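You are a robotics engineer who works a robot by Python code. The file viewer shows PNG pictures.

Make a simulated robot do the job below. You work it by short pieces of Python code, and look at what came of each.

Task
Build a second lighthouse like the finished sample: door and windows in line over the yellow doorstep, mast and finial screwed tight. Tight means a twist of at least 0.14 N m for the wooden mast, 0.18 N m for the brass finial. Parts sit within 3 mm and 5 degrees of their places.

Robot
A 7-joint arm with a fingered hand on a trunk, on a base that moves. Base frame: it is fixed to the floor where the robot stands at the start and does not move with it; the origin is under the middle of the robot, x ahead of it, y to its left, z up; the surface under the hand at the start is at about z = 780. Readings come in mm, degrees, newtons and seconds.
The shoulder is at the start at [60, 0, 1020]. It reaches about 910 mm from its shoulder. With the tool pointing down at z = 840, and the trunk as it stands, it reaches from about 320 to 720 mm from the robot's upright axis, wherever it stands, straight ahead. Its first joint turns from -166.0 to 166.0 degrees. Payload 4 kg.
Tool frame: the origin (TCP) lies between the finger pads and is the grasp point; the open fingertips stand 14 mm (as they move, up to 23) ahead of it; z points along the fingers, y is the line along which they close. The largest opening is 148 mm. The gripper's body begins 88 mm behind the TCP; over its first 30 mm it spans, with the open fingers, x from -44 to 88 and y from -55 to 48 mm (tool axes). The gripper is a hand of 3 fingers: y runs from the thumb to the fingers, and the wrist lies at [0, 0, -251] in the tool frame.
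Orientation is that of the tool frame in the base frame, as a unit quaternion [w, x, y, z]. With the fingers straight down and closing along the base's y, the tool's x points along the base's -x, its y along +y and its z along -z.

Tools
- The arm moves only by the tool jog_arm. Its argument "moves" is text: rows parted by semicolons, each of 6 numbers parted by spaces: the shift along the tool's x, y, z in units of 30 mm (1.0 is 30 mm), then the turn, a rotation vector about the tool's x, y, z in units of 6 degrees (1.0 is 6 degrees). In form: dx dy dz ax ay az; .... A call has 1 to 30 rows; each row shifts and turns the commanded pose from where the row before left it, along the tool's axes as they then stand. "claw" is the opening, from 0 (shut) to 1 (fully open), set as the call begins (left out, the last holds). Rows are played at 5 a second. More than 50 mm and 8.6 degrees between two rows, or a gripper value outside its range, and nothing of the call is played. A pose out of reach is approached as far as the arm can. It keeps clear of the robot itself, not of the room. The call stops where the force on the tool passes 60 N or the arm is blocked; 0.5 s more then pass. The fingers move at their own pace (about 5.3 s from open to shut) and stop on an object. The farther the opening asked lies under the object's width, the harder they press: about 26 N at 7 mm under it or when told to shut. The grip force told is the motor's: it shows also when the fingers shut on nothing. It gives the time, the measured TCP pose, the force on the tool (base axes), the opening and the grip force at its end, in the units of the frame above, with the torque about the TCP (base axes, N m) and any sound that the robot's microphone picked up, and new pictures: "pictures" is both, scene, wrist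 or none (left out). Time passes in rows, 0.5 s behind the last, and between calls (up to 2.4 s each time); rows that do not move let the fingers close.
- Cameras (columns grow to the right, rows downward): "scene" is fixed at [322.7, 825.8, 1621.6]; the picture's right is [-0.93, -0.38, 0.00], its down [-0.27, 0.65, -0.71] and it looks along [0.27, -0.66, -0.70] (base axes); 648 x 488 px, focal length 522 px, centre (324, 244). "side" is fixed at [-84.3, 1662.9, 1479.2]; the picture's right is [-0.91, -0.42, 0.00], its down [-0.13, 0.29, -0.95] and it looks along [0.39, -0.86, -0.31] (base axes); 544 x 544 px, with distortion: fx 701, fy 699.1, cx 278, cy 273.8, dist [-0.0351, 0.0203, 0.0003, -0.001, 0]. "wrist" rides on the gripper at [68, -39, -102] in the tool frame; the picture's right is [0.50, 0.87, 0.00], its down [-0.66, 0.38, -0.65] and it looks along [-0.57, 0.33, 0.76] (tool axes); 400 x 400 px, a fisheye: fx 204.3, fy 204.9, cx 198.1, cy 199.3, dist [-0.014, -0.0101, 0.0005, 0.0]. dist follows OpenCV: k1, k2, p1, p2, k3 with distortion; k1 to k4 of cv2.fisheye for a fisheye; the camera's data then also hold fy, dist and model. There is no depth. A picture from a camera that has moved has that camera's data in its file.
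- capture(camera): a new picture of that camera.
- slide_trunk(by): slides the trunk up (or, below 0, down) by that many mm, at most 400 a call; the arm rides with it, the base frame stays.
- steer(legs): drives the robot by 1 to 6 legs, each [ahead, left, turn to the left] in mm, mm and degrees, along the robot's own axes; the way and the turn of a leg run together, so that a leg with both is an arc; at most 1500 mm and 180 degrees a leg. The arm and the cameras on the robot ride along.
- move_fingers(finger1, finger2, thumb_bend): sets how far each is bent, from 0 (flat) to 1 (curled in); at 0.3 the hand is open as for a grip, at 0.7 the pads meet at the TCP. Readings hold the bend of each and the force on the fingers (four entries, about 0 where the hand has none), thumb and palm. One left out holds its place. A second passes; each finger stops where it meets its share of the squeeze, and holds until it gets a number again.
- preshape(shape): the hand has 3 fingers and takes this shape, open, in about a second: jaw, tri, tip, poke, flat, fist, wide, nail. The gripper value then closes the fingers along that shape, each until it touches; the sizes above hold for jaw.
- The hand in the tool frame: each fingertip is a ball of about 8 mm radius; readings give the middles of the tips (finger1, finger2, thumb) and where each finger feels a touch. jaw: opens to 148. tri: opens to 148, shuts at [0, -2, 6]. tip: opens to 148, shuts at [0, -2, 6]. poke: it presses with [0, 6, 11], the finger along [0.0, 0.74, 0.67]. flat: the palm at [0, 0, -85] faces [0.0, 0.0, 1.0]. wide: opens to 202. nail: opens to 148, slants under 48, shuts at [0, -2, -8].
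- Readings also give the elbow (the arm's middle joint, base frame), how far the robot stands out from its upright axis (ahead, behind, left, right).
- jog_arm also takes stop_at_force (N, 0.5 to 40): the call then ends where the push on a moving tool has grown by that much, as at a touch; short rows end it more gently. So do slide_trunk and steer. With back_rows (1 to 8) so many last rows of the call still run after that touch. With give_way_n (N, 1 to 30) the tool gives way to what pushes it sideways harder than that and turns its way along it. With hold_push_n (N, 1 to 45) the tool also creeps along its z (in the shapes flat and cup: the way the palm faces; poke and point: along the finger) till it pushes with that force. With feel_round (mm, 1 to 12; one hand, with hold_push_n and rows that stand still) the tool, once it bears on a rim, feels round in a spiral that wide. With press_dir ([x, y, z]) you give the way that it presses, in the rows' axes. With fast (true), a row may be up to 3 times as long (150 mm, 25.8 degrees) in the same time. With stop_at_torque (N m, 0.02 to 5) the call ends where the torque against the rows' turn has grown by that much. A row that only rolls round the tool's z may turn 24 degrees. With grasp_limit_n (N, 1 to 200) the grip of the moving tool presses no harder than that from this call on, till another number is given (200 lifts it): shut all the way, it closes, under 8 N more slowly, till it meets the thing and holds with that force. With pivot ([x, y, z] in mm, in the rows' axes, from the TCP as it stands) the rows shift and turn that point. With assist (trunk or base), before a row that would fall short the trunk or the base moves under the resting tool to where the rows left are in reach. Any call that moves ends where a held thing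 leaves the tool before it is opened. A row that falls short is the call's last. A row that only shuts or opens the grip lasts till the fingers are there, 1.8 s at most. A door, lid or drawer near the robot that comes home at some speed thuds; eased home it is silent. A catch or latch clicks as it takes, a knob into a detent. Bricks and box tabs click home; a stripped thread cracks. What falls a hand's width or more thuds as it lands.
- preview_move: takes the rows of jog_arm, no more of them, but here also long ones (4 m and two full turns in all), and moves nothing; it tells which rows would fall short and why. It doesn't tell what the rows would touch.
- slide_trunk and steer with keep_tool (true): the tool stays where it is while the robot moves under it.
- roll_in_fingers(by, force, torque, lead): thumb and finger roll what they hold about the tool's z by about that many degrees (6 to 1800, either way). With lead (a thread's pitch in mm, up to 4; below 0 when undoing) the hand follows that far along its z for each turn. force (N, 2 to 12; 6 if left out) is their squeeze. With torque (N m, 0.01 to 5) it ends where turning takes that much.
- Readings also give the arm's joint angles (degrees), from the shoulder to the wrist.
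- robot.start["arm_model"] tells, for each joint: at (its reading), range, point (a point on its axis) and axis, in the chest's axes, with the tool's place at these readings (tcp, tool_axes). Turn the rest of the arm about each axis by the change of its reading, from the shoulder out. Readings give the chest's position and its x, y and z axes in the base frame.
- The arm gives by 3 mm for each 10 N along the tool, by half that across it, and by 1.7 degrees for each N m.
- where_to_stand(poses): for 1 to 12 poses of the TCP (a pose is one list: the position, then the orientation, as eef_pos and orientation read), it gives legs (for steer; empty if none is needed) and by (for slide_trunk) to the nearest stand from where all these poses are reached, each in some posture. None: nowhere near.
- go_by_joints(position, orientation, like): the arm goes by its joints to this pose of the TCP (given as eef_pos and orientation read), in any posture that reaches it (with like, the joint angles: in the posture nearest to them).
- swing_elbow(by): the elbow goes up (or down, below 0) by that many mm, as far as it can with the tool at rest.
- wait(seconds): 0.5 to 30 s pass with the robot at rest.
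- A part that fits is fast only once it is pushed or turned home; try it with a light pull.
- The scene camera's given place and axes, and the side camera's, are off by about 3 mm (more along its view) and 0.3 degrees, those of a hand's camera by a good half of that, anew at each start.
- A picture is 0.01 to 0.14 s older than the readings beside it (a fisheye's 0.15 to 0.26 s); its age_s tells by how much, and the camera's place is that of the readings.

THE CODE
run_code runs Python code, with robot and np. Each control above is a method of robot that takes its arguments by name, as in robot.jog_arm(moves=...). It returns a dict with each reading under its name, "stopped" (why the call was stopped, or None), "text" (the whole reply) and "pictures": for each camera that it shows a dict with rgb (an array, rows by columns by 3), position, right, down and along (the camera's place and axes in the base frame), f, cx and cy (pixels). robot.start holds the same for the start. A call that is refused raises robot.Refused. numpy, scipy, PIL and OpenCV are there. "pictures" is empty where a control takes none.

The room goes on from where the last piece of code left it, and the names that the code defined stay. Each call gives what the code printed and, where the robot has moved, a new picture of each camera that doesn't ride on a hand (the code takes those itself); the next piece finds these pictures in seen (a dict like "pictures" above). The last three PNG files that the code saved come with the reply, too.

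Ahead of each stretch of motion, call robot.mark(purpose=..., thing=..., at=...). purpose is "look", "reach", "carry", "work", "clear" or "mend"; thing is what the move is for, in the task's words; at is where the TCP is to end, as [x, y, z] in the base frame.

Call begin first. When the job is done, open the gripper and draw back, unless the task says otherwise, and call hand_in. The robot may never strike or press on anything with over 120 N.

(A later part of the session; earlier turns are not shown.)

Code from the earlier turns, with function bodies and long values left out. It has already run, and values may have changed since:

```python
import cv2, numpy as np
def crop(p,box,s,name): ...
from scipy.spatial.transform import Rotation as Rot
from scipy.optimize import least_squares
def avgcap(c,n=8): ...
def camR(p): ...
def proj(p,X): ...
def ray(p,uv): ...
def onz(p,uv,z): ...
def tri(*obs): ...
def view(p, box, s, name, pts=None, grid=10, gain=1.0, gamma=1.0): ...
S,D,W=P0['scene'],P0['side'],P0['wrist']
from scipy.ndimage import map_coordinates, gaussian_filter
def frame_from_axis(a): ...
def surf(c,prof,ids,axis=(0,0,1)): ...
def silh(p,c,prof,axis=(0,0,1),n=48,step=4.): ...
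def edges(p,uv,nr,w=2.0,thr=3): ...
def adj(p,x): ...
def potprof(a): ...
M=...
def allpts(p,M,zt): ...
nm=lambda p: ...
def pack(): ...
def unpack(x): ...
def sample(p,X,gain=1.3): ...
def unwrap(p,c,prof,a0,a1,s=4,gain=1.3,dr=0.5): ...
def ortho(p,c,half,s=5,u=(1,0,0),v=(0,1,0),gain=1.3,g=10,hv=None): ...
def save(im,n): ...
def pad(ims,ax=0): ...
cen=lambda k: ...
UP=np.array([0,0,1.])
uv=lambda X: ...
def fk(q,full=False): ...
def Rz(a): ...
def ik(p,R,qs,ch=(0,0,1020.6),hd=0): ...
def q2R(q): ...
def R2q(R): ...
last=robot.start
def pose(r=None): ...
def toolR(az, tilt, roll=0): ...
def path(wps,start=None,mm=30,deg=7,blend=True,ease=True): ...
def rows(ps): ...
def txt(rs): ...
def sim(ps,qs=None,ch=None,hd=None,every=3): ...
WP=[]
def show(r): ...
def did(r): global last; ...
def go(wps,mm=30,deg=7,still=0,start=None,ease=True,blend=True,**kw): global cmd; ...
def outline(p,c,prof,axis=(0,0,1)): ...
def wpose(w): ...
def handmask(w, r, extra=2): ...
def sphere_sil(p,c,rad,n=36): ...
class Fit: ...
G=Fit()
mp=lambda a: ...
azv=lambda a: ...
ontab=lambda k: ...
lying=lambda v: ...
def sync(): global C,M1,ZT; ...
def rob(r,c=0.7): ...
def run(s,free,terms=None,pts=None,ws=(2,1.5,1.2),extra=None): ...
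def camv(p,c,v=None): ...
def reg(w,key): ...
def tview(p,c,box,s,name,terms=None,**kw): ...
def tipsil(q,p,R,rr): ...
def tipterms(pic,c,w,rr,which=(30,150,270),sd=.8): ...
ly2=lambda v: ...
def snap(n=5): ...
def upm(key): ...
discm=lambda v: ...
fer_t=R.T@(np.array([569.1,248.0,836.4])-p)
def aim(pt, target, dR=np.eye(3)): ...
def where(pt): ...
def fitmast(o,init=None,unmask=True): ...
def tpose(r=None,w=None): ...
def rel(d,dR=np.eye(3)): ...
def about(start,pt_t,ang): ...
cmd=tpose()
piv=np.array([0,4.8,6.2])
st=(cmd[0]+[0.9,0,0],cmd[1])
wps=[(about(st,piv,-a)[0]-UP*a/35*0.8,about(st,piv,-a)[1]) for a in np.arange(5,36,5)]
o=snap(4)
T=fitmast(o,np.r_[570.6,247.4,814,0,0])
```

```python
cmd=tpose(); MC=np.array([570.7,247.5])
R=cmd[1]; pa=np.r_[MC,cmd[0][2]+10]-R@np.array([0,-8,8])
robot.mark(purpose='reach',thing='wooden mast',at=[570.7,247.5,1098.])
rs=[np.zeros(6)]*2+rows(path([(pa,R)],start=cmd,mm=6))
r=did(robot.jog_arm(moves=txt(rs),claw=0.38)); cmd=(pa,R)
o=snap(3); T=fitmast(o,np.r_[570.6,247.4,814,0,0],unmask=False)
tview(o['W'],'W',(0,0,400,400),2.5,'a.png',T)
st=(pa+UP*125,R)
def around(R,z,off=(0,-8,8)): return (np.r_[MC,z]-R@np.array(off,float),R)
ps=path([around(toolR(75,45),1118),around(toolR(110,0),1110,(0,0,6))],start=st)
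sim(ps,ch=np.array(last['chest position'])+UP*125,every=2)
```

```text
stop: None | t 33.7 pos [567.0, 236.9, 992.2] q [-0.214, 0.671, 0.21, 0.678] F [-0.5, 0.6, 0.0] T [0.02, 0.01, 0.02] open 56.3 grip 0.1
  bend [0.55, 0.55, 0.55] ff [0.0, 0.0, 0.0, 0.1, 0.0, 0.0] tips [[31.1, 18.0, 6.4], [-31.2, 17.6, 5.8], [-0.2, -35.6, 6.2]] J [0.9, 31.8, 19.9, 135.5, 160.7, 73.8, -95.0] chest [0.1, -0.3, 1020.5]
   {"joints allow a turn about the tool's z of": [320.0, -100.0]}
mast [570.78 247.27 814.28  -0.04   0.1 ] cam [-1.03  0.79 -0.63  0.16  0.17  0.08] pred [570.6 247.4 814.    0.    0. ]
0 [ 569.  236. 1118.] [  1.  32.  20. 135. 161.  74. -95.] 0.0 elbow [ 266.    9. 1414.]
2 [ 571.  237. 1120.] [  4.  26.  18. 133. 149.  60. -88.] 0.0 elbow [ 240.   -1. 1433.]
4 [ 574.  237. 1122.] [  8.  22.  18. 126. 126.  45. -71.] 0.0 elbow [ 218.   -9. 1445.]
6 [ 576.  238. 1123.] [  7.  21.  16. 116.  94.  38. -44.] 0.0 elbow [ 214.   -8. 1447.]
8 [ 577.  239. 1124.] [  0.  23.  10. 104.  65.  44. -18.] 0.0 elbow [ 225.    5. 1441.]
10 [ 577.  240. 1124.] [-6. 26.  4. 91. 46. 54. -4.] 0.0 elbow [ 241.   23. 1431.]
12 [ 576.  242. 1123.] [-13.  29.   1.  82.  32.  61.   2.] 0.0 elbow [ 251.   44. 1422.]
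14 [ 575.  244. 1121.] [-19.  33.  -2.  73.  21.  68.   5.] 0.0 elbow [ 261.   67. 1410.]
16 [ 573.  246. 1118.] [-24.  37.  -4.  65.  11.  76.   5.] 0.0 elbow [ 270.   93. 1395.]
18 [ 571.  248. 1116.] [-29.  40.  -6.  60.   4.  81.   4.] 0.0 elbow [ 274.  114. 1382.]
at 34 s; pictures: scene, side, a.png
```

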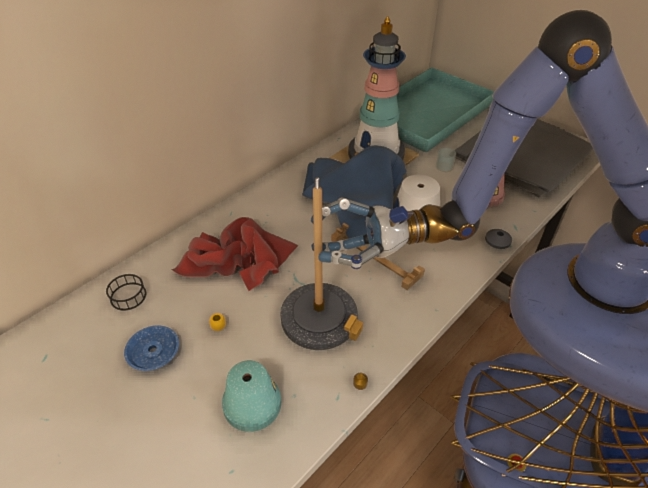

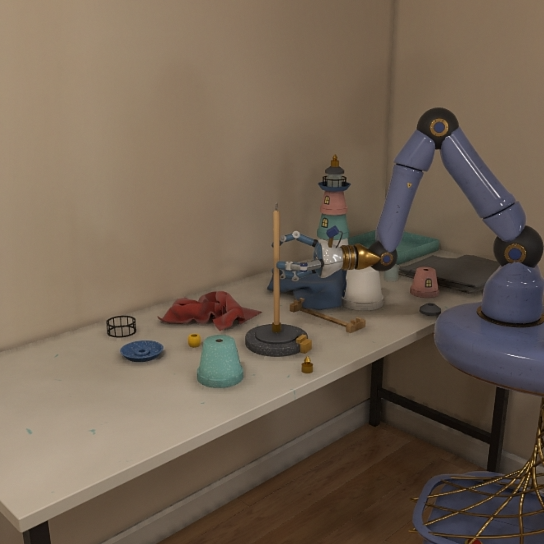

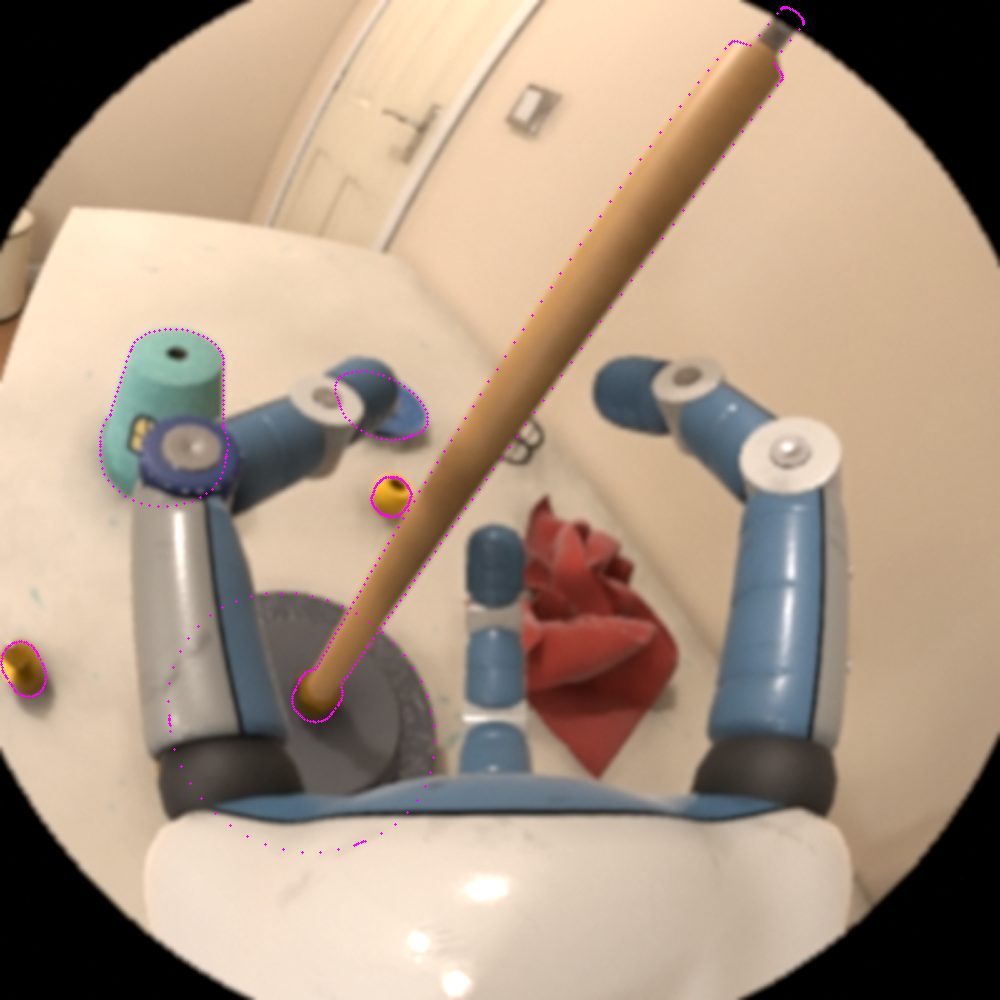

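```python
r=did(robot.preshape(shape='tip'))
r=did(robot.slide_trunk(by=130)); cmd=(cmd[0]+UP*130,cmd[1]); print(tpose()[0],cmd[0])
wps=[around(toolR(75,45),1118,(0,-4,8)),around(toolR(110,0),1103,(0,0,6))]
print(robot.preview_move(moves=txt(rows(path(wps,start=cmd))))['text'])
```

```text
stop: None | t 34.6 pos [567.1, 236.8, 992.1] q [-0.214, 0.671, 0.21, 0.679] F [-0.3, 0.5, -0.1] T [-0.01, 0.0, 0.0] open 141.1 grip 0.0
  bend [0.31, 0.31, 0.32] ff [0.0, 0.1, 0.1, 0.1, 0.0, 0.0] tips [[69.6, 40.0, 6.6], [-70.3, 40.2, 7.0], [-0.7, -81.2, 6.7]] J [0.9, 31.8, 19.9, 135.5, 160.8, 73.9, -95.0] chest [0.1, -0.3, 1020.5]
stop: None | t 36.8 pos [568.2, 237.3, 1121.3] q [-0.213, 0.672, 0.21, 0.678] F [-1.6, -0.1, 0.5] T [0.01, -0.01, 0.01] open 147.0 grip 0.1
  bend [0.3, 0.3, 0.3] ff [0.0, 0.0, 0.0, 0.0, 0.1, 0.0] tips [[71.6, 40.4, 6.4], [-70.8, 41.1, 6.5], [-0.6, -81.3, 5.3]] J [1.4, 32.1, 20.5, 135.3, 160.7, 73.7, -95.3] chest [-0.0, 0.3, 1150.6]
[ 568.31  237.72 1121.56] [ 568.7   236.37 1122.84]
every row is in reach
fingertips at the last pose, as now bent (base frame): [[584.0, 329.0, 1102.0], [633.0, 195.0, 1102.0], [493.0, 220.0, 1102.0]]
at 37 s; pictures: scene, side
```

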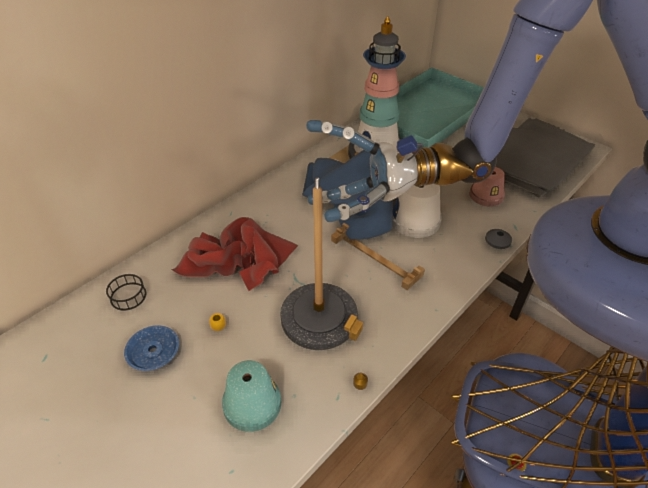

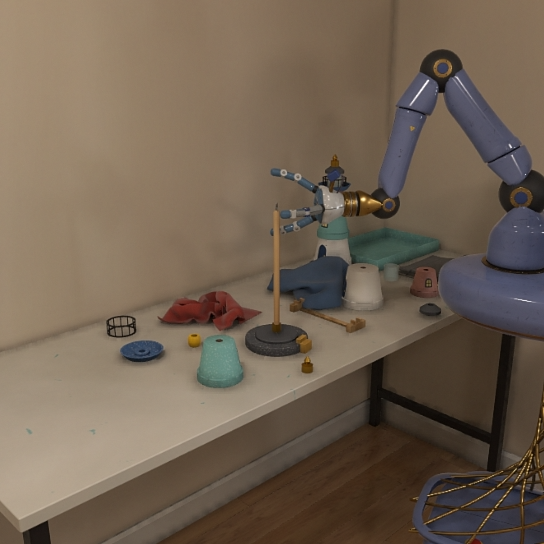

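```python
wps=[around(toolR(75,45),1116,(0,-4,8)),around(toolR(110,0),1090,(0,0,6))]
robot.mark(purpose='reach',thing='wooden mast',at=[float(x) for x in wps[-1][0]])
r=go(wps,claw=0.2); print(tpose()[0])
o=snap(4); T=fitmast(o,np.r_[570.6,247.4,814,0,0],unmask=False)
def vpose(o):
    # tool pose as corrected by the fit of this wrist picture
    return wpose(adj(o['W'],G.v[o['W']['key']]))
p,R=vpose(o); print('mast in tool',R.T@(np.r_[G.v['mv'][:2]+np.radians(G.v['mv'][3:5])*276,1090]-p))
tview(o['W'],'W',(0,0,400,400),2.5,'a.png',T)
```

```text
stop: None | t 40.9 pos [569.7, 248.0, 1094.4] q [0.002, 0.573, 0.82, 0.0] F [0.0, 0.7, 0.4] T [0.0, -0.01, 0.01] open 30.7 grip 0.0
  bend [0.62, 0.62, 0.62] ff [0.1, 0.1, 0.0, 0.0, 0.1, 0.1] tips [[20.1, 11.5, 5.8], [-20.7, 11.6, 5.7], [0.7, -22.2, 5.4]] J [-25.8, 39.7, 0.2, 63.9, -0.2, 76.2, 5.9] chest [0.1, 0.4, 1150.6]
   {"joints allow a turn about the tool's z of": [180.0, -200.0]}
  err [-1.   0.5 -1.6] [-0.13 -0.19  0.11]
[ 569.75  247.63 1095.39]
mast [570.84 247.1  814.09  -0.1    0.1 ] cam [ 1.32 -0.11  0.43 -0.07 -0.06 -0.15] pred [570.6 247.4 814.    0.    0. ]
mast in tool [-0.6  -0.24  6.21]
at 41 s; pictures: scene, side, a.png
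```

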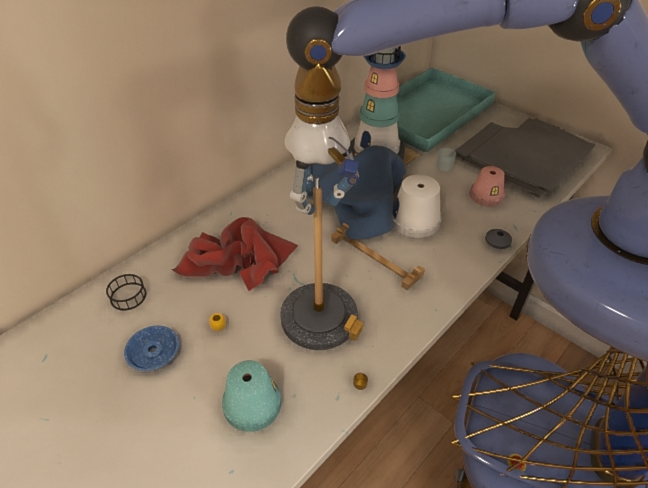

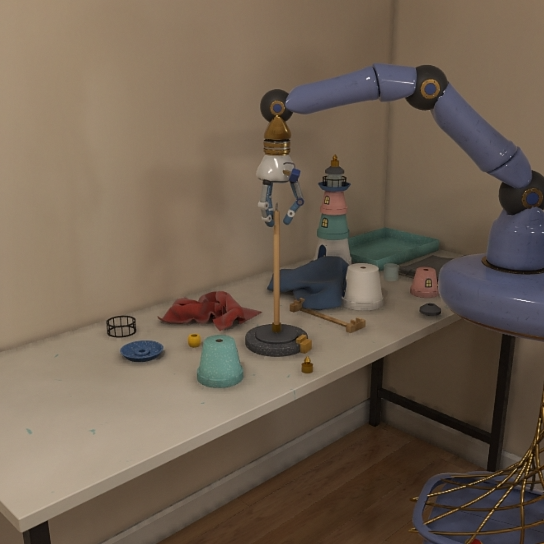

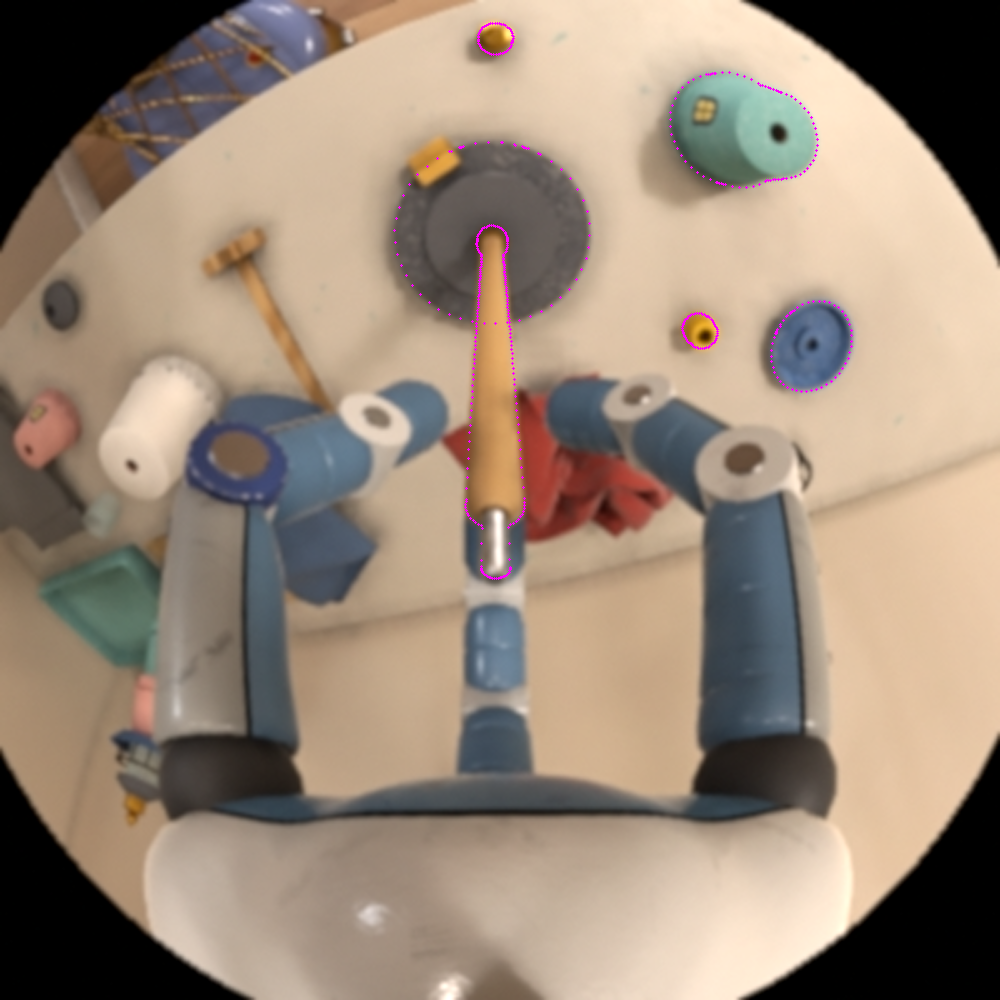

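```python
o_top=o
robot.mark(purpose='work',thing='wooden mast',at=[570.7,247.5,1090.])
r=did(robot.roll_in_fingers(by=360,force=8,torque=0.2,lead=2)); print(r['text'])
o=snap(4); T=fitmast(o,np.r_[570.6,247.4,813,0,0],unmask=False)
tview(o['W'],'W',(0,0,400,400),2.5,'a.png',T)
```

```text
stop: None | t 64.3 pos [572.1, 246.0, 1091.7] q [0.0, 0.574, 0.819, 0.001] F [0.3, 0.7, -0.2] T [-0.02, 0.0, 0.0] open 20.2 grip 0.1
  bend [0.65, 0.66, 0.64] ff [0.0, 0.0, 0.0, 0.0, 0.0, 0.0] tips [[14.6, 6.9, 5.7], [-14.1, 7.9, 5.2], [-0.3, -16.4, 5.5]] J [-23.7, 40.0, 3.5, 63.9, -2.2, 76.1, 7.0] chest [0.1, 0.3, 1150.6]
   {'mean force': [0.14, 0.53, -0.33], 'fingers rolled': 360.0, 'strokes': 4}
time_s: 64.3
eef_pos: [572.1, 246.0, 1091.7]
orientation: [0.0, 0.574, 0.819, 0.001]
ft_force: [0.3, 0.7, -0.2]
mean force: [0.14, 0.53, -0.33]
torque: [-0.02, 0.0, 0.0]
opening: 20.2
finger_force: 0.1
shape: tip
bend: [0.65, 0.66, 0.64]
finger forces: [0.0, 0.0, 0.0, 0.0, 0.0, 0.0]
fingertips: [[14.6, 6.9, 5.7], [-14.1, 7.9, 5.2], [-0.3, -16.4, 5.5]]
joint angles: [-23.7, 40.0, 3.5, 63.9, -2.2, 76.1, 7.0]
elbow: [282.0, 100.2, 1382.3]
trunk travel left (down, up): [-585.0, 5.0]
robot x, y, heading: [-0.1, 2.0, 0.2]
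stands out: [623.0, 285.0, 328.0, 261.0]
chest position: [0.1, 0.3, 1150.6]
chest axes: [[1.0, 0.0, -0.0001], [0.0, 1.0, -0.0001], [0.0001, 0.0001, 1.0]]
fingers rolled: 360.0
strokes: 4
mast [570.44 247.32 813.15   0.06   0.03] cam [ 0.79 -0.01  0.35  0.04 -0.12 -0.02] pred [570.6 247.4 813.    0.    0. ]
at 64 s; pictures: scene, side, a.png
```

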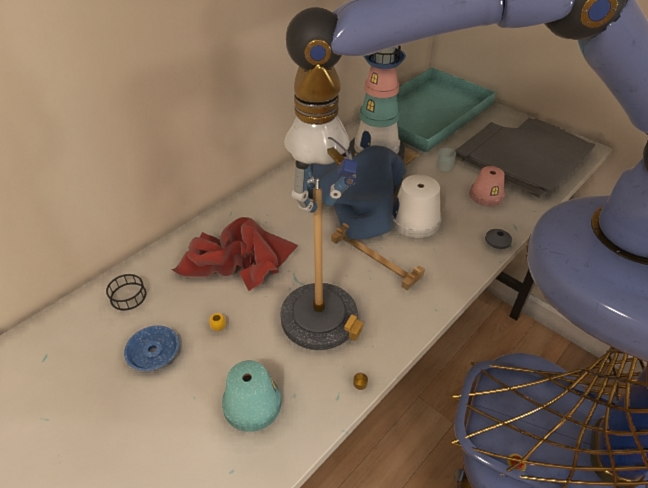

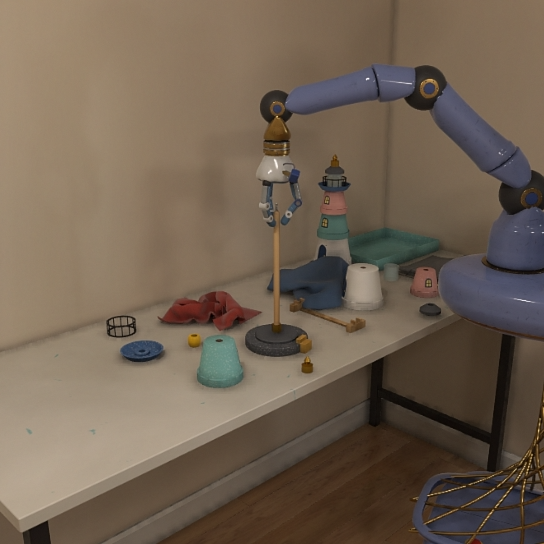

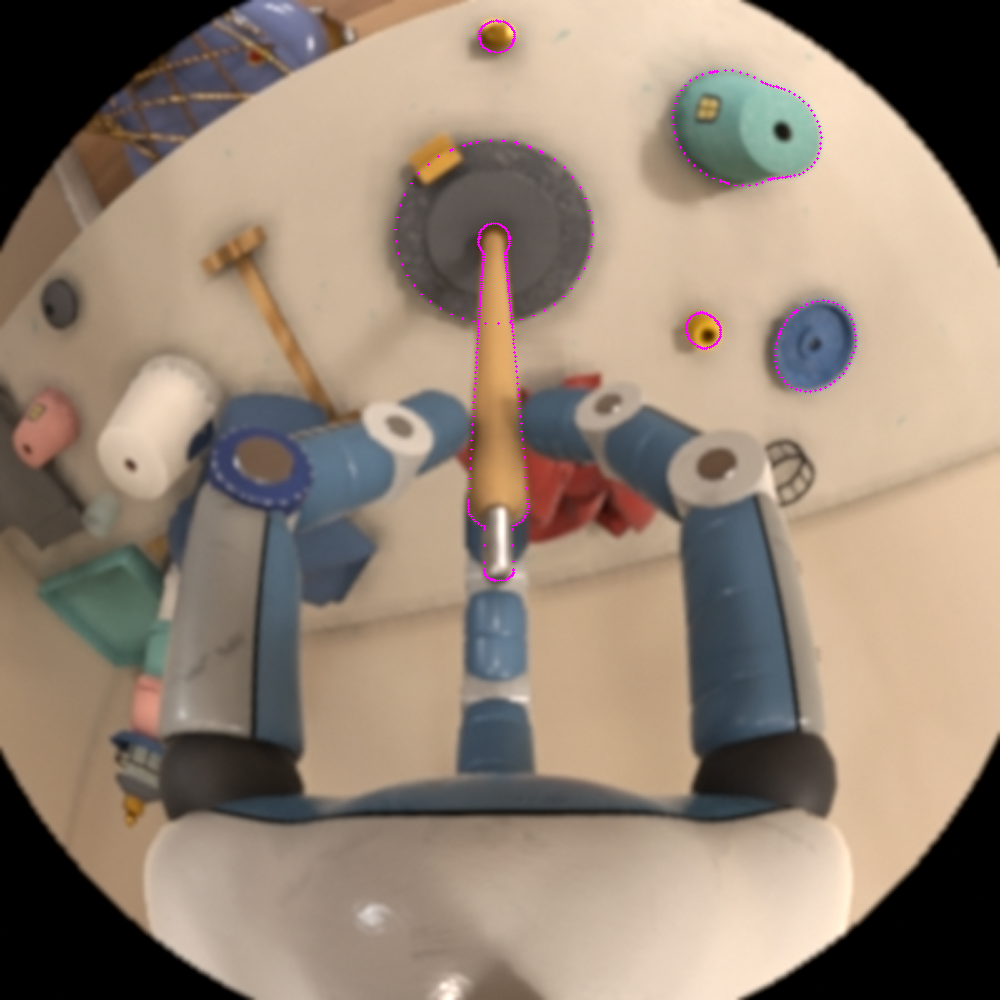

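```python
def shift(pa,pb,box,only_v=False):
    x0,y0,x1,y1=box; yy,xx=np.mgrid[y0:y1,x0:x1].astype(float); a=np.asarray(pa['rgb'],float)[y0:y1,x0:x1]
    def f(s):
        b=np.stack([map_coordinates(np.asarray(pb['rgb'],float)[y0-12:y1+12,x0-12:x1+12,k],[yy-y0+12+s[1],xx-x0+12+s[0]],order=3) for k in range(3)],-1); return (b*s[2]-a).ravel()
    return least_squares(f,[0.01,0.3,1]).x
print(shift(o_top['D'],o['D'],(270,319,283,331))[:2]*[2.5,2.5/.92], shift(o_top['S'],o['S'],(311,295,326,312))[:2]*[1.95,1.95/.62])
r=did(robot.roll_in_fingers(by=1080,force=8,torque=0.2,lead=1.25)); print(r['text'][:400])
o=snap(4); T=fitmast(o,np.r_[570.6,247.4,811,0,0],unmask=False)
print(shift(o_top['D'],o['D'],(270,319,283,331))[:2]*[2.5,2.5/.92], shift(o_top['S'],o['S'],(311,295,326,312))[:2]*[1.95,1.95/.62])
tview(o['W'],'W',(0,0,400,400),2.5,'a.png',T)
```

```text
[-0.1   0.43] [0.18 1.49]
stop: None | t 122.8 pos [571.4, 247.9, 1087.1] q [0.005, 0.582, 0.813, -0.005] F [-0.3, -0.3, -0.3] T [-0.01, 0.02, 0.02] open 17.6 grip 0.0
  bend [0.65, 0.65, 0.65] ff [0.0, 0.0, 0.0, 0.0, 0.1, 0.0] tips [[16.0, 8.0, 5.6], [-14.8, 9.1, 5.6], [0.2, -17.7, 5.5]] J [-22.8, 40.6, 6.0, 63.8, -4.8, 76.1, 9.7] chest [0.1, 0.4, 1150.6]
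   {'mean force': [-0.31, -0.21, -0.48], 'fingers rolled': 1080.0, 'strokes': 8}
time_s: 122.8
eef_pos: [571.4, 247.9, 1087.1]
orientation: [0.005, 0.582, 0.813, -0.005]
ft_force: [-0.3, -0.3, -0.3]
mean force: [-0.31, -0.21, -0.48]
torque: [-0.01, 0.02, 0.02]
opening: 17.6
finger_force: 0.0
shape: tip
bend: [0.65, 0.65, 0.65]
finger forces: [0.0, 0.0, 0.0, 0.0, 0.1, 0.0]
fingertips: [[16.0, 8.0, 5.6], [-14.8, 9.1, 5.6], [0.2, -17.7, 5.5]]
joint angles: [-22.8, 40.6, 6.0, 63.8
mast [571.   246.53 808.62  -0.15   0.4 ] cam [ 0.74  0.    0.38  0.05 -0.05  0.05] pred [570.6 247.4 811.    0.    0. ]
[0.1  1.11] [0.39 4.76]
at 123 s; pictures: scene, side, a.png
```

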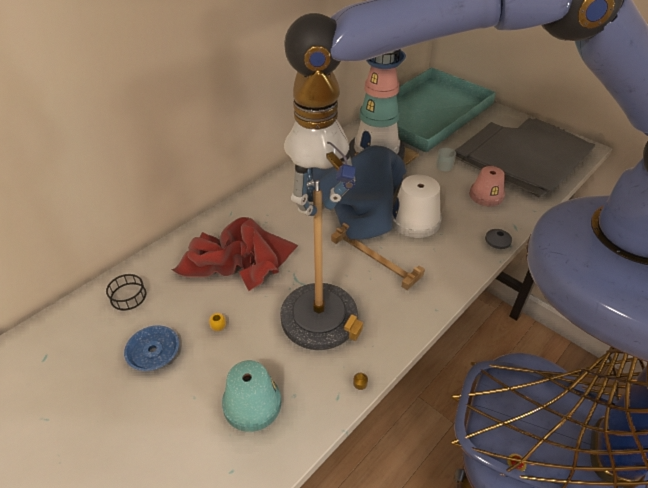

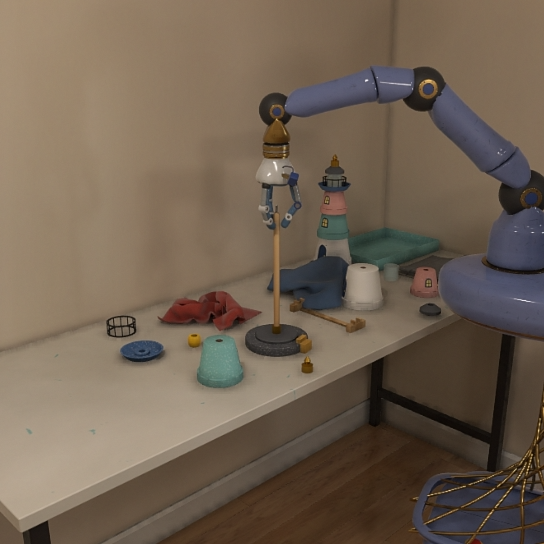

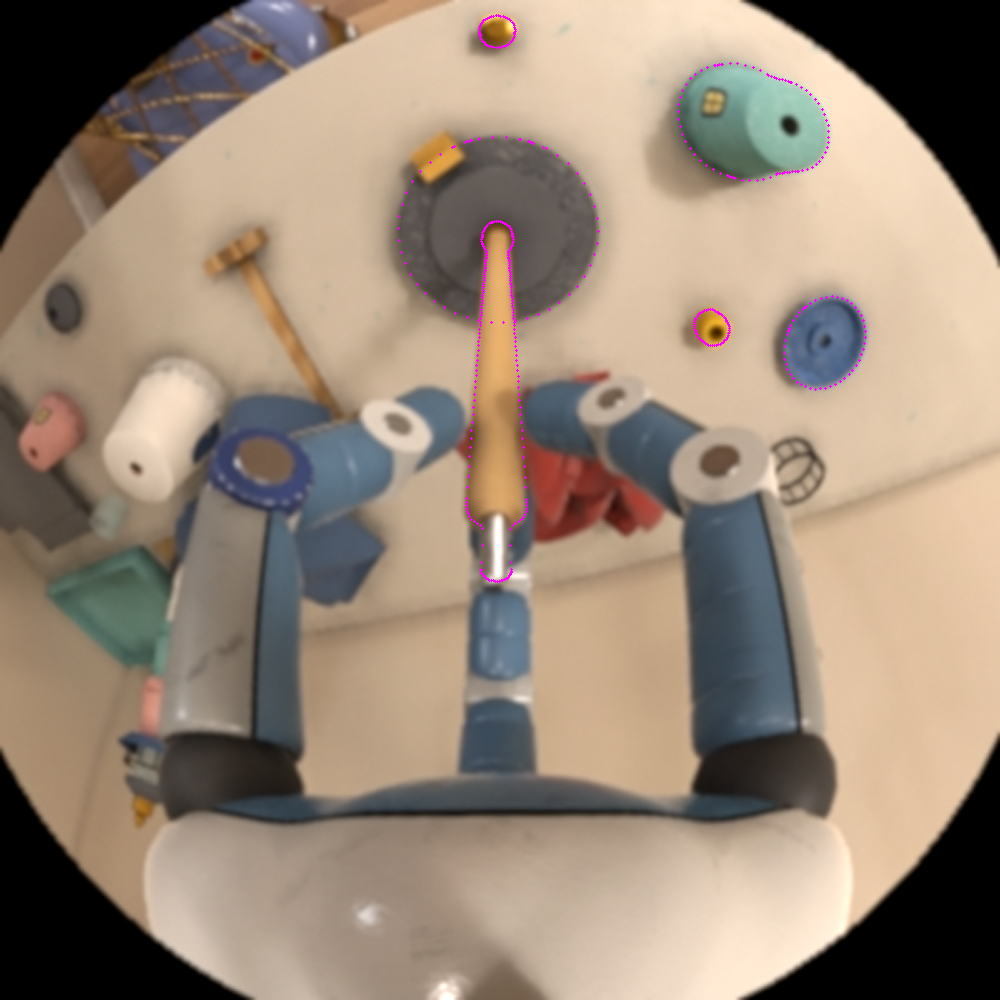

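```python
print(r['text'][-200:])
save(pad([pad([view(x['S'],(300,285,336,321),10,None,gain=1.6),view(x['D'],(258,308,294,344),10,None,gain=1.6),view(x['D'],(258,195,294,231),10,None,gain=1.6)],1) for x in (o_top,WP[-2],o)]),'b.png')
```

```text
1, 2.0, 0.2]
stands out: [622.0, 285.0, 328.0, 261.0]
chest position: [0.1, 0.4, 1150.6]
chest axes: [[1.0, 0.0, -0.0001], [0.0, 1.0, -0.0001], [0.0001, 0.0001, 1.0]]
fingers rolled: 1080.0
strokes: 8
at 123 s; pictures: b.png
```

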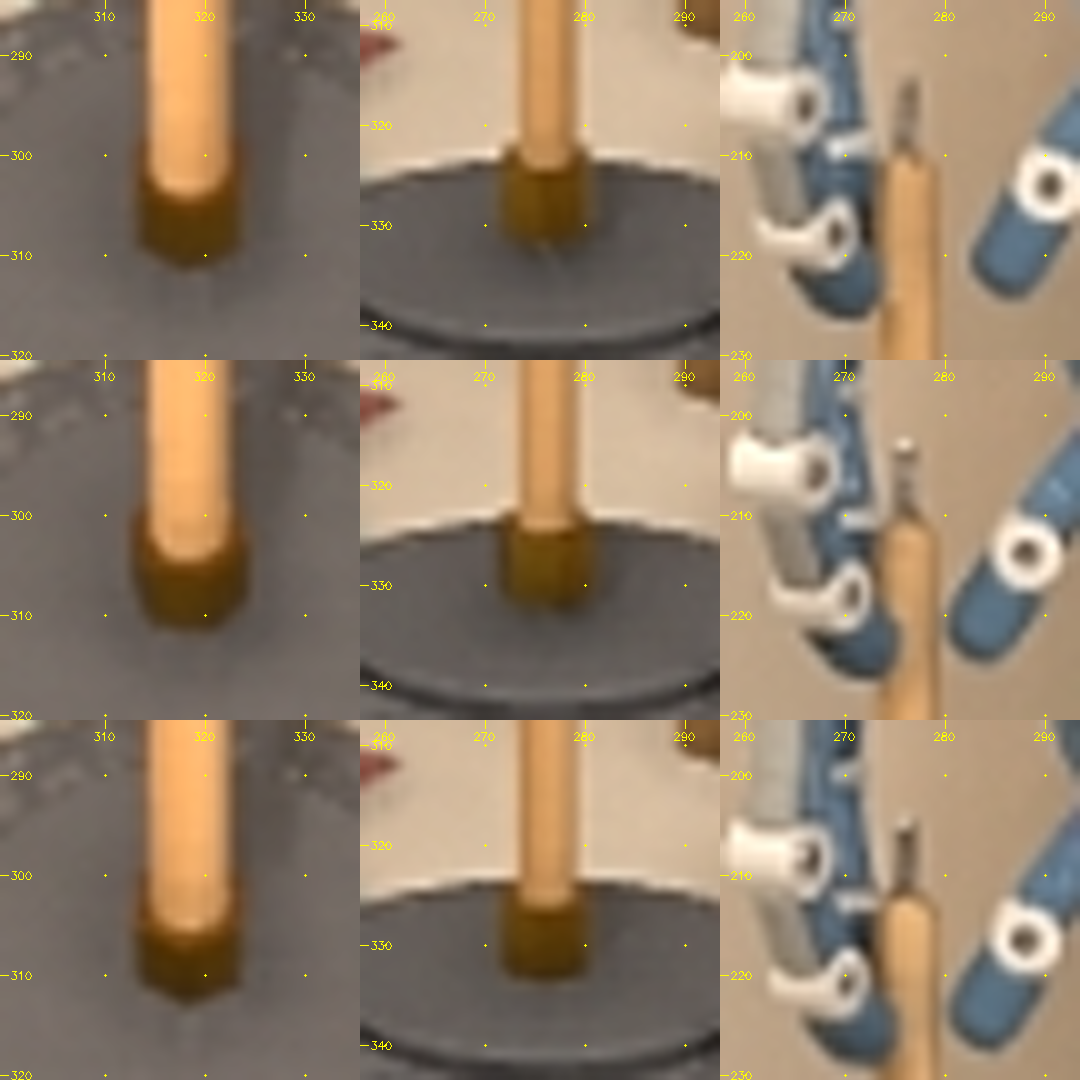

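```python
r=did(robot.roll_in_fingers(by=720,force=8,torque=0.2,lead=1.25)); print(r['text'][:300],r['text'][-300:])
o=snap(4); T=fitmast(o,np.r_[570.6,247.4,808,0,0],unmask=False)
save(pad([pad([view(x['S'],(275,275,365,355),5,None,gain=1.6),view(x['D'],(258,308,294,344),10,None,gain=1.6),view(x['D'],(258,195,294,231),10,None,gain=1.6)],1) for x in (WP[-2],o)]),'b.png')
```

```text
stop: the grip shut on nothing | t 181.3 pos [573.8, 253.4, 1088.8] q [0.001, 0.61, 0.792, -0.007] F [-2.2, -2.2, 1.2] T [-0.02, 0.0, -0.01] open 0.0 grip 5.3
  bend [0.68, 0.68, 0.7] ff [2.2, 3.6, 0.0, 0.1, 0.0, 0.1] tips [[12.0, 4.0, 6.7], [-10.8, 2.8, 6.7], [0.9, -4.7, 6.7]] J [-23.6, 41.9, 5.4, 61.4, -4.1, 77.6, 13.7] chest [-0.3, 0.1, 1150.7]
   {'mean force': [-1.43, -0.45, -0.25], 'touch': [[6.1, 5.0, 6.4], [-6.5, 4.5, 7.0], None], 'fingers rolled': 523.0, 'strokes': 9}
time_s: 181.3
eef_pos: [573.8, 253.4, 1088.8]
orientation: [0.001, 0.61, 0.792, -0.007]
ft_force: [-2.2, -2.2, 1.2]
mean force: [-1.43, -0.45, -0.25]
torque: [-0.02, 0.0, -0.01]
opening: 0.0
finger_force: 5.3
shape: tip
bend: [0.68, 0.68, 0.7]
finger forces: [2.2, 3.6, 0.0, 0.1, 0.0, 0.1]
fingertips nk travel left (down, up): [-585.0, 5.0]
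robot x, y, heading: [-0.1, 2.0, 0.2]
stands out: [626.0, 285.0, 336.0, 261.0]
chest position: [-0.3, 0.1, 1150.7]
chest axes: [[1.0, 0.0, 0.0003], [0.0, 1.0, 0.0001], [-0.0003, -0.0001, 1.0]]
fingers rolled: 523.0
strokes: 9
stopped: the grip shut on nothing
mast [568.27 247.15 807.47   1.02  -0.59] cam [ 0.45 -0.02  0.36  0.05 -0.09 -0.01] pred [570.6 247.4 808.    0.    0. ]
at 181 s; pictures: scene, side, b.png
```

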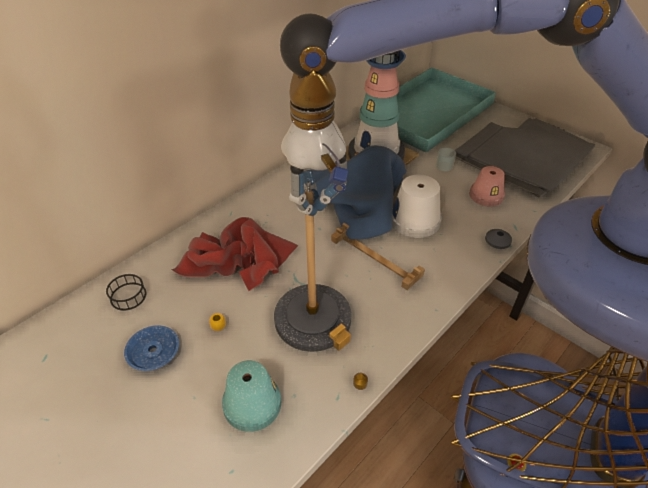

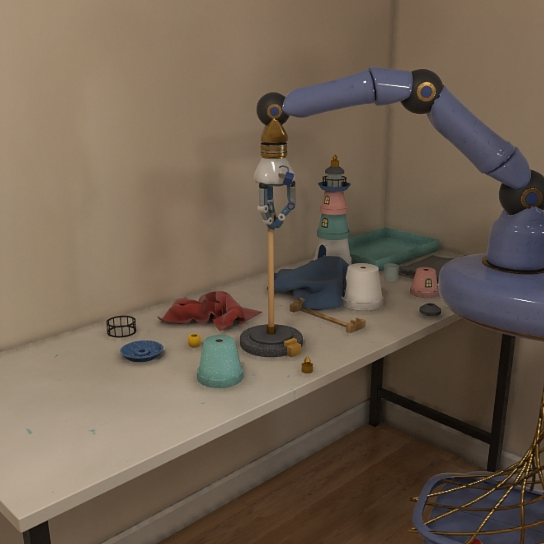

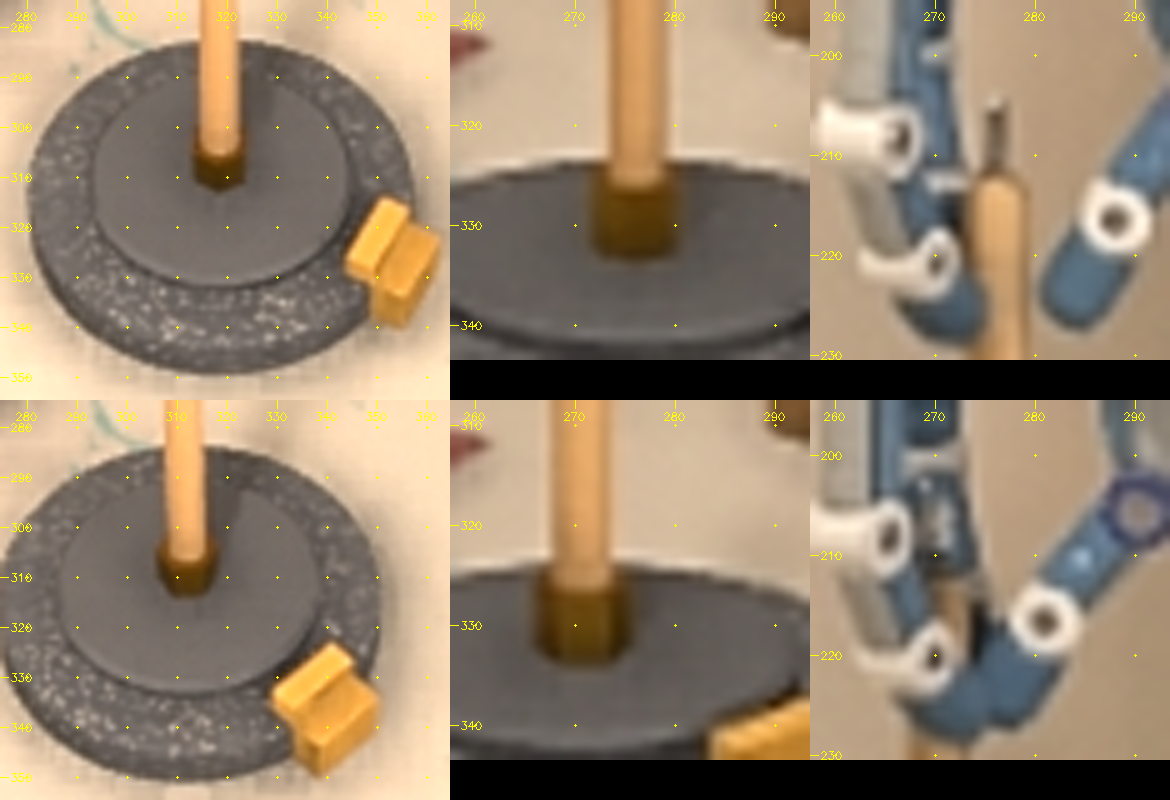

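```python
b=onz(camv(S,'S'),(312,311.6),808); print(b)
G.par('b2',b[:2],10)
basem=lambda v:([*v['b2'],v['zt'][0]],M['base'][1](v['base'][2:]),(0,0,1))
def refterms(o,ks): return [dict(p=o['W'],c='W',m=ontab(k)) for k in ks]
ONT=['teal','fin','bead','saucer','white','pink','roof']
def fittower(o,zf=808,ws=(3,2,1.3)):
    G.par('mv',np.r_[G.v['b2'],zf,0,0],[5,5,5,3,3]); G.par('b2',G.v['b2'],10)
    T=[dict(p=o[c],c=c,m=upm('mv')) for c in 'SDW']+[dict(p=o[c],c=c,m=basem) for c in 'SDW']+refterms(o,ONT)
    G.run(['mv','b2',o['W']['key']],T,[],ws=ws,extra=lambda v:(v['mv'][:2]-v['b2'])/.3); print('mast',G.v['mv'],'base',G.v['b2'],'cam',G.v[o['W']['key']]); return T
T=fittower(o,ws=(4,3,2,1.3))
p,R=vpose(o); print('mast in tool',R.T@(np.r_[G.v['mv'][:2]+np.radians(G.v['mv'][3:5])*276,1083]-p))
tview(o['W'],'W',(0,0,400,400),2.5,'a.png',T)
save(pad([ortho(camv(o['S'],'S'),[*G.v['b2'],808],100,3.5),ortho(camv(o['W'],'W'),[*G.v['b2'],808],100,3.5)],1),'b.png')
```

```text
[579.75 258.69 808.  ]
mast [581.11 254.79 809.12   0.1    0.18] base [581.03 254.82] cam [ 0.87 -0.03  0.11  0.08 -0.05  0.03]
mast in tool [-0.   10.08  6.18]
at 181 s; pictures: a.png, b.png
```

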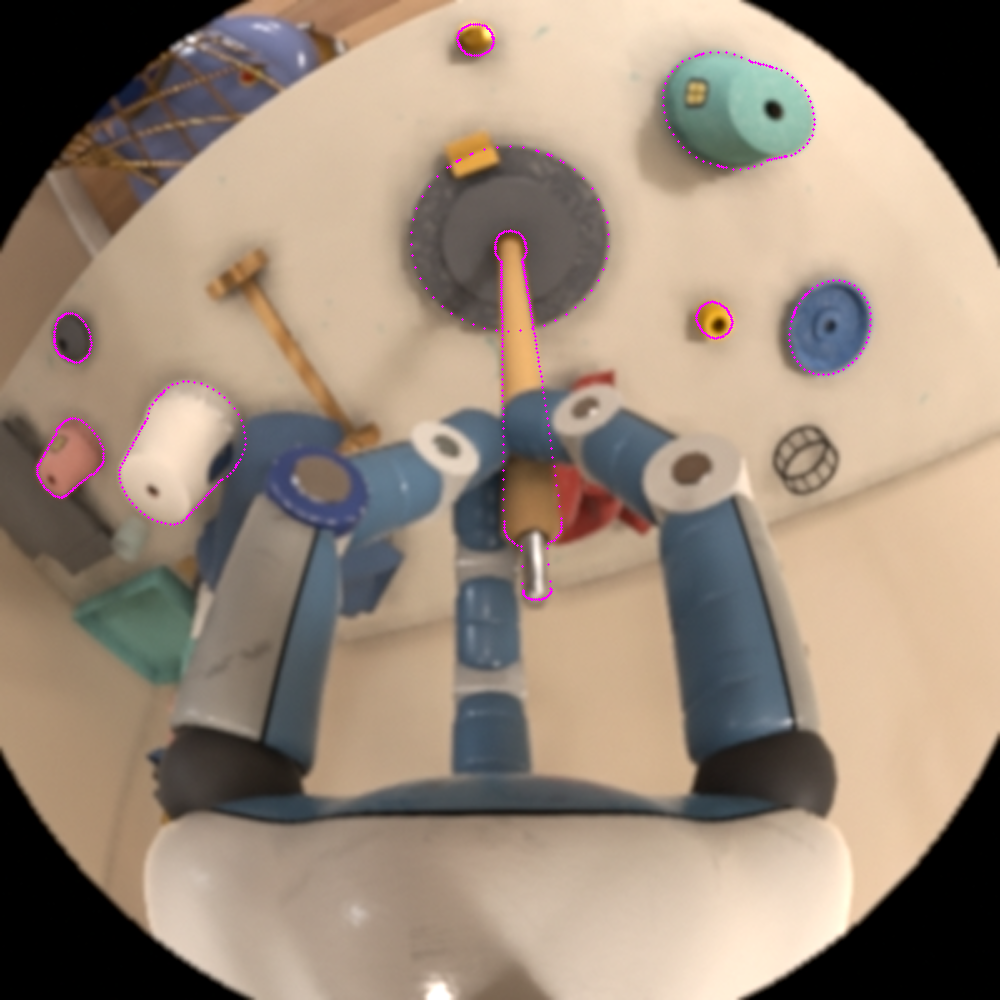

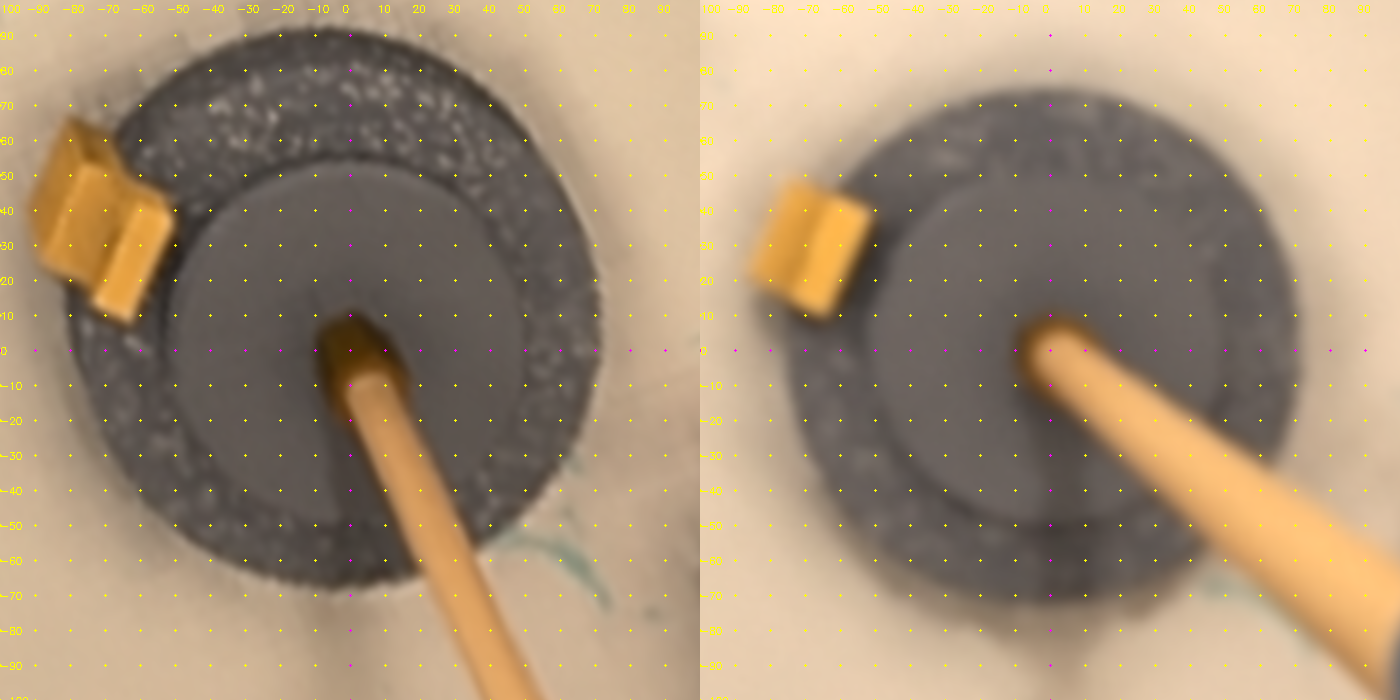

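```python
p,R=vpose(o); cmd=(p,R); MC=G.v['b2']+np.radians(G.v['mv'][3:5])*276*.7
azx=np.degrees(np.arctan2(R[1,0],R[0,0])); g=around(toolR(azx,0),1084,(0,0,6))
robot.mark(purpose='mend',thing='wooden mast',at=[float(x) for x in g[0]])
r=did(robot.jog_arm(moves=txt([np.zeros(6)]+rows(path([g],start=cmd,mm=5))),claw=0.16,grasp_limit_n=200)); cmd=g
o=snap(4); T=fittower(o)
p,R=vpose(o); mt=R.T@(np.r_[G.v['mv'][:2]+np.radians(G.v['mv'][3:5])*276,1084]-p); print('mast in tool',mt,np.degrees(R[:2,2]))
tview(o['W'],'W',(100,80,300,280),5,'a.png',T)
```

```text
stop: None | t 182.9 pos [582.8, 254.7, 1089.4] q [0.0, 0.611, 0.792, -0.001] F [-0.1, 0.1, -0.1] T [0.02, 0.0, -0.03] open 24.7 grip 0.2
  bend [0.63, 0.63, 0.64] ff [0.0, 0.0, 0.2, 0.1, 0.0, 0.0] tips [[17.8, 10.5, 5.6], [-17.2, 11.4, 5.2], [0.4, -20.6, 5.7]] J [-23.2, 43.5, 5.5, 58.3, -3.8, 78.5, 13.2] chest [0.3, 0.5, 1150.6]
   {"joints allow a turn about the tool's z of": [170.0, -200.0]}
mast [581.07 255.02 809.07  -0.19   0.32] base [580.95 255.01] cam [ 0.28 -0.18 -0.53 -0.05  0.07  0.01]
mast in tool [ 2.33 -1.2   5.34] [-0.44 -0.17]
at 183 s; pictures: scene, side, a.png
```

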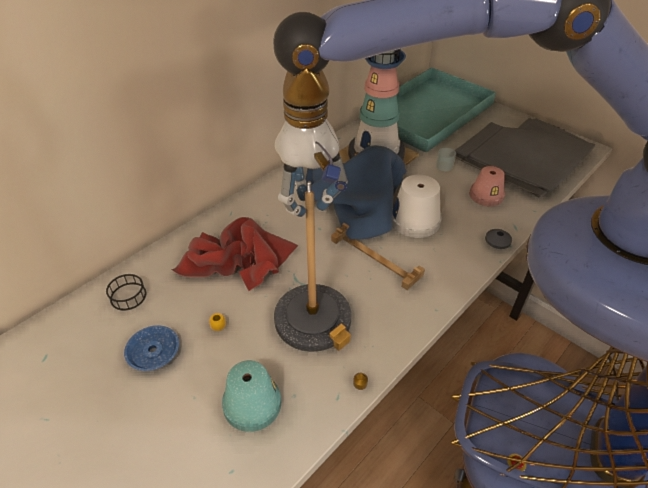

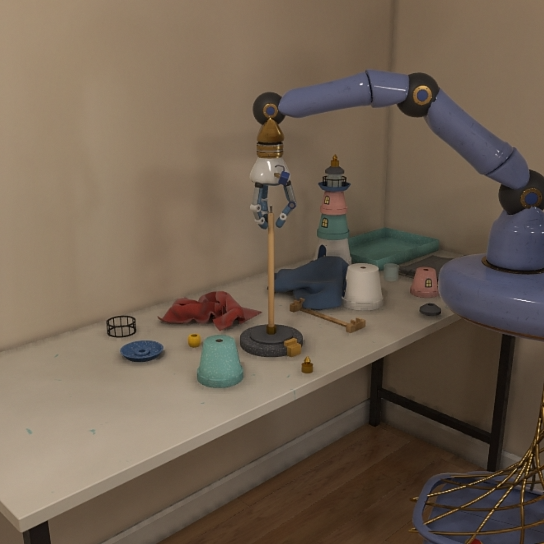

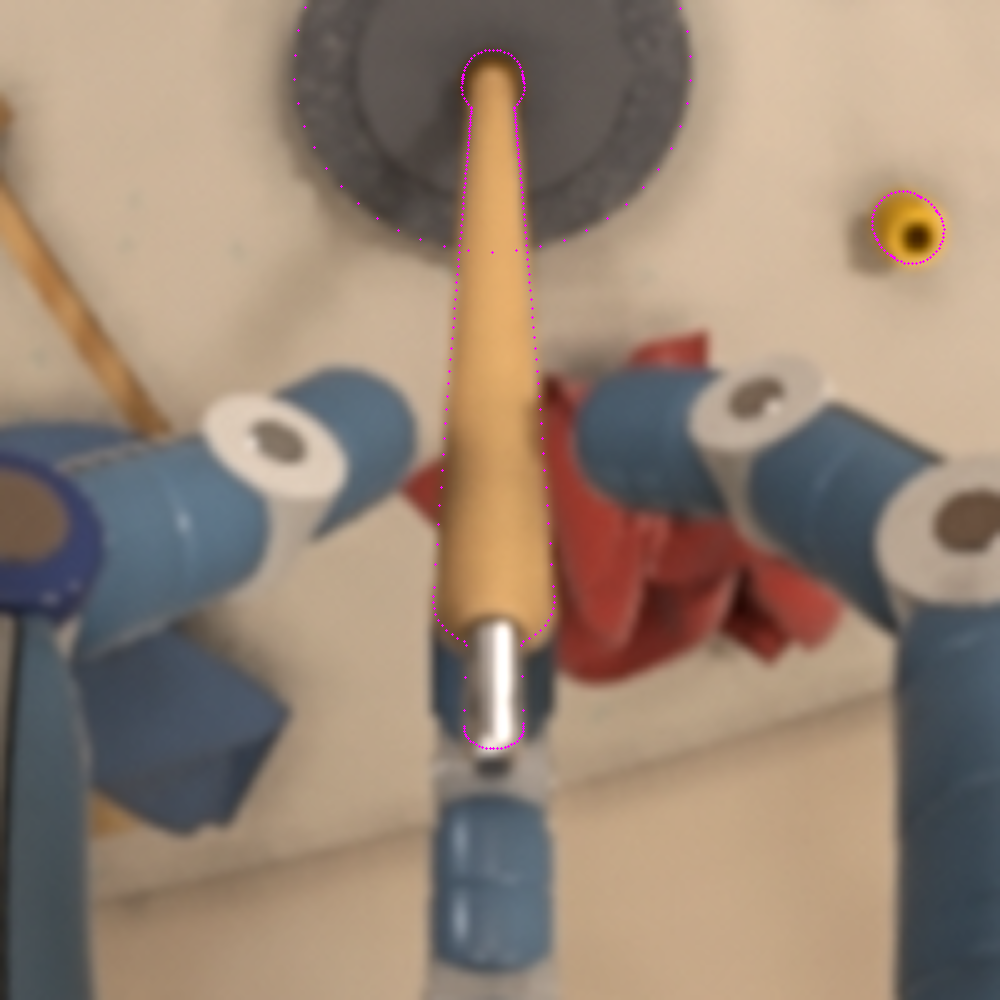

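```python
robot.mark(purpose='work',thing='wooden mast',at=[581.,255.,1088.])
r=go([rel([-1.3,.7,0])],claw=0.0,still=5)
o=snap(2); view(o['W'],(100,40,300,280),4,'a.png',grid=0)
```

```text
stop: None | t 185.0 pos [581.5, 255.4, 1087.2] q [0.0, 0.611, 0.792, -0.001] F [0.3, -0.6, -0.1] T [-0.01, 0.02, -0.03] open 9.7 grip 17.7
  bend [0.69, 0.68, 0.67] ff [14.1, 17.4, 0.0, 0.0, 16.5, 0.0] tips [[8.6, 5.4, 4.9], [-9.7, 5.8, 5.9], [0.1, -12.7, 4.4]] J [-23.3, 43.5, 5.5, 58.5, -3.8, 78.4, 13.3] chest [0.3, 0.3, 1150.6]
   {'mean force': [-0.22, -0.58, 0.1], 'touch': [[5.5, 3.2, 4.8], [-6.4, 3.4, 5.4], [0.2, -8.1, 4.3]], "joints allow a turn about the tool's z of": [170.0, -200.0]}
  err [ 1.4 -0.7 -2.8] [-0.09  0.07 -0.2 ]
at 185 s; pictures: scene, side, a.png
```

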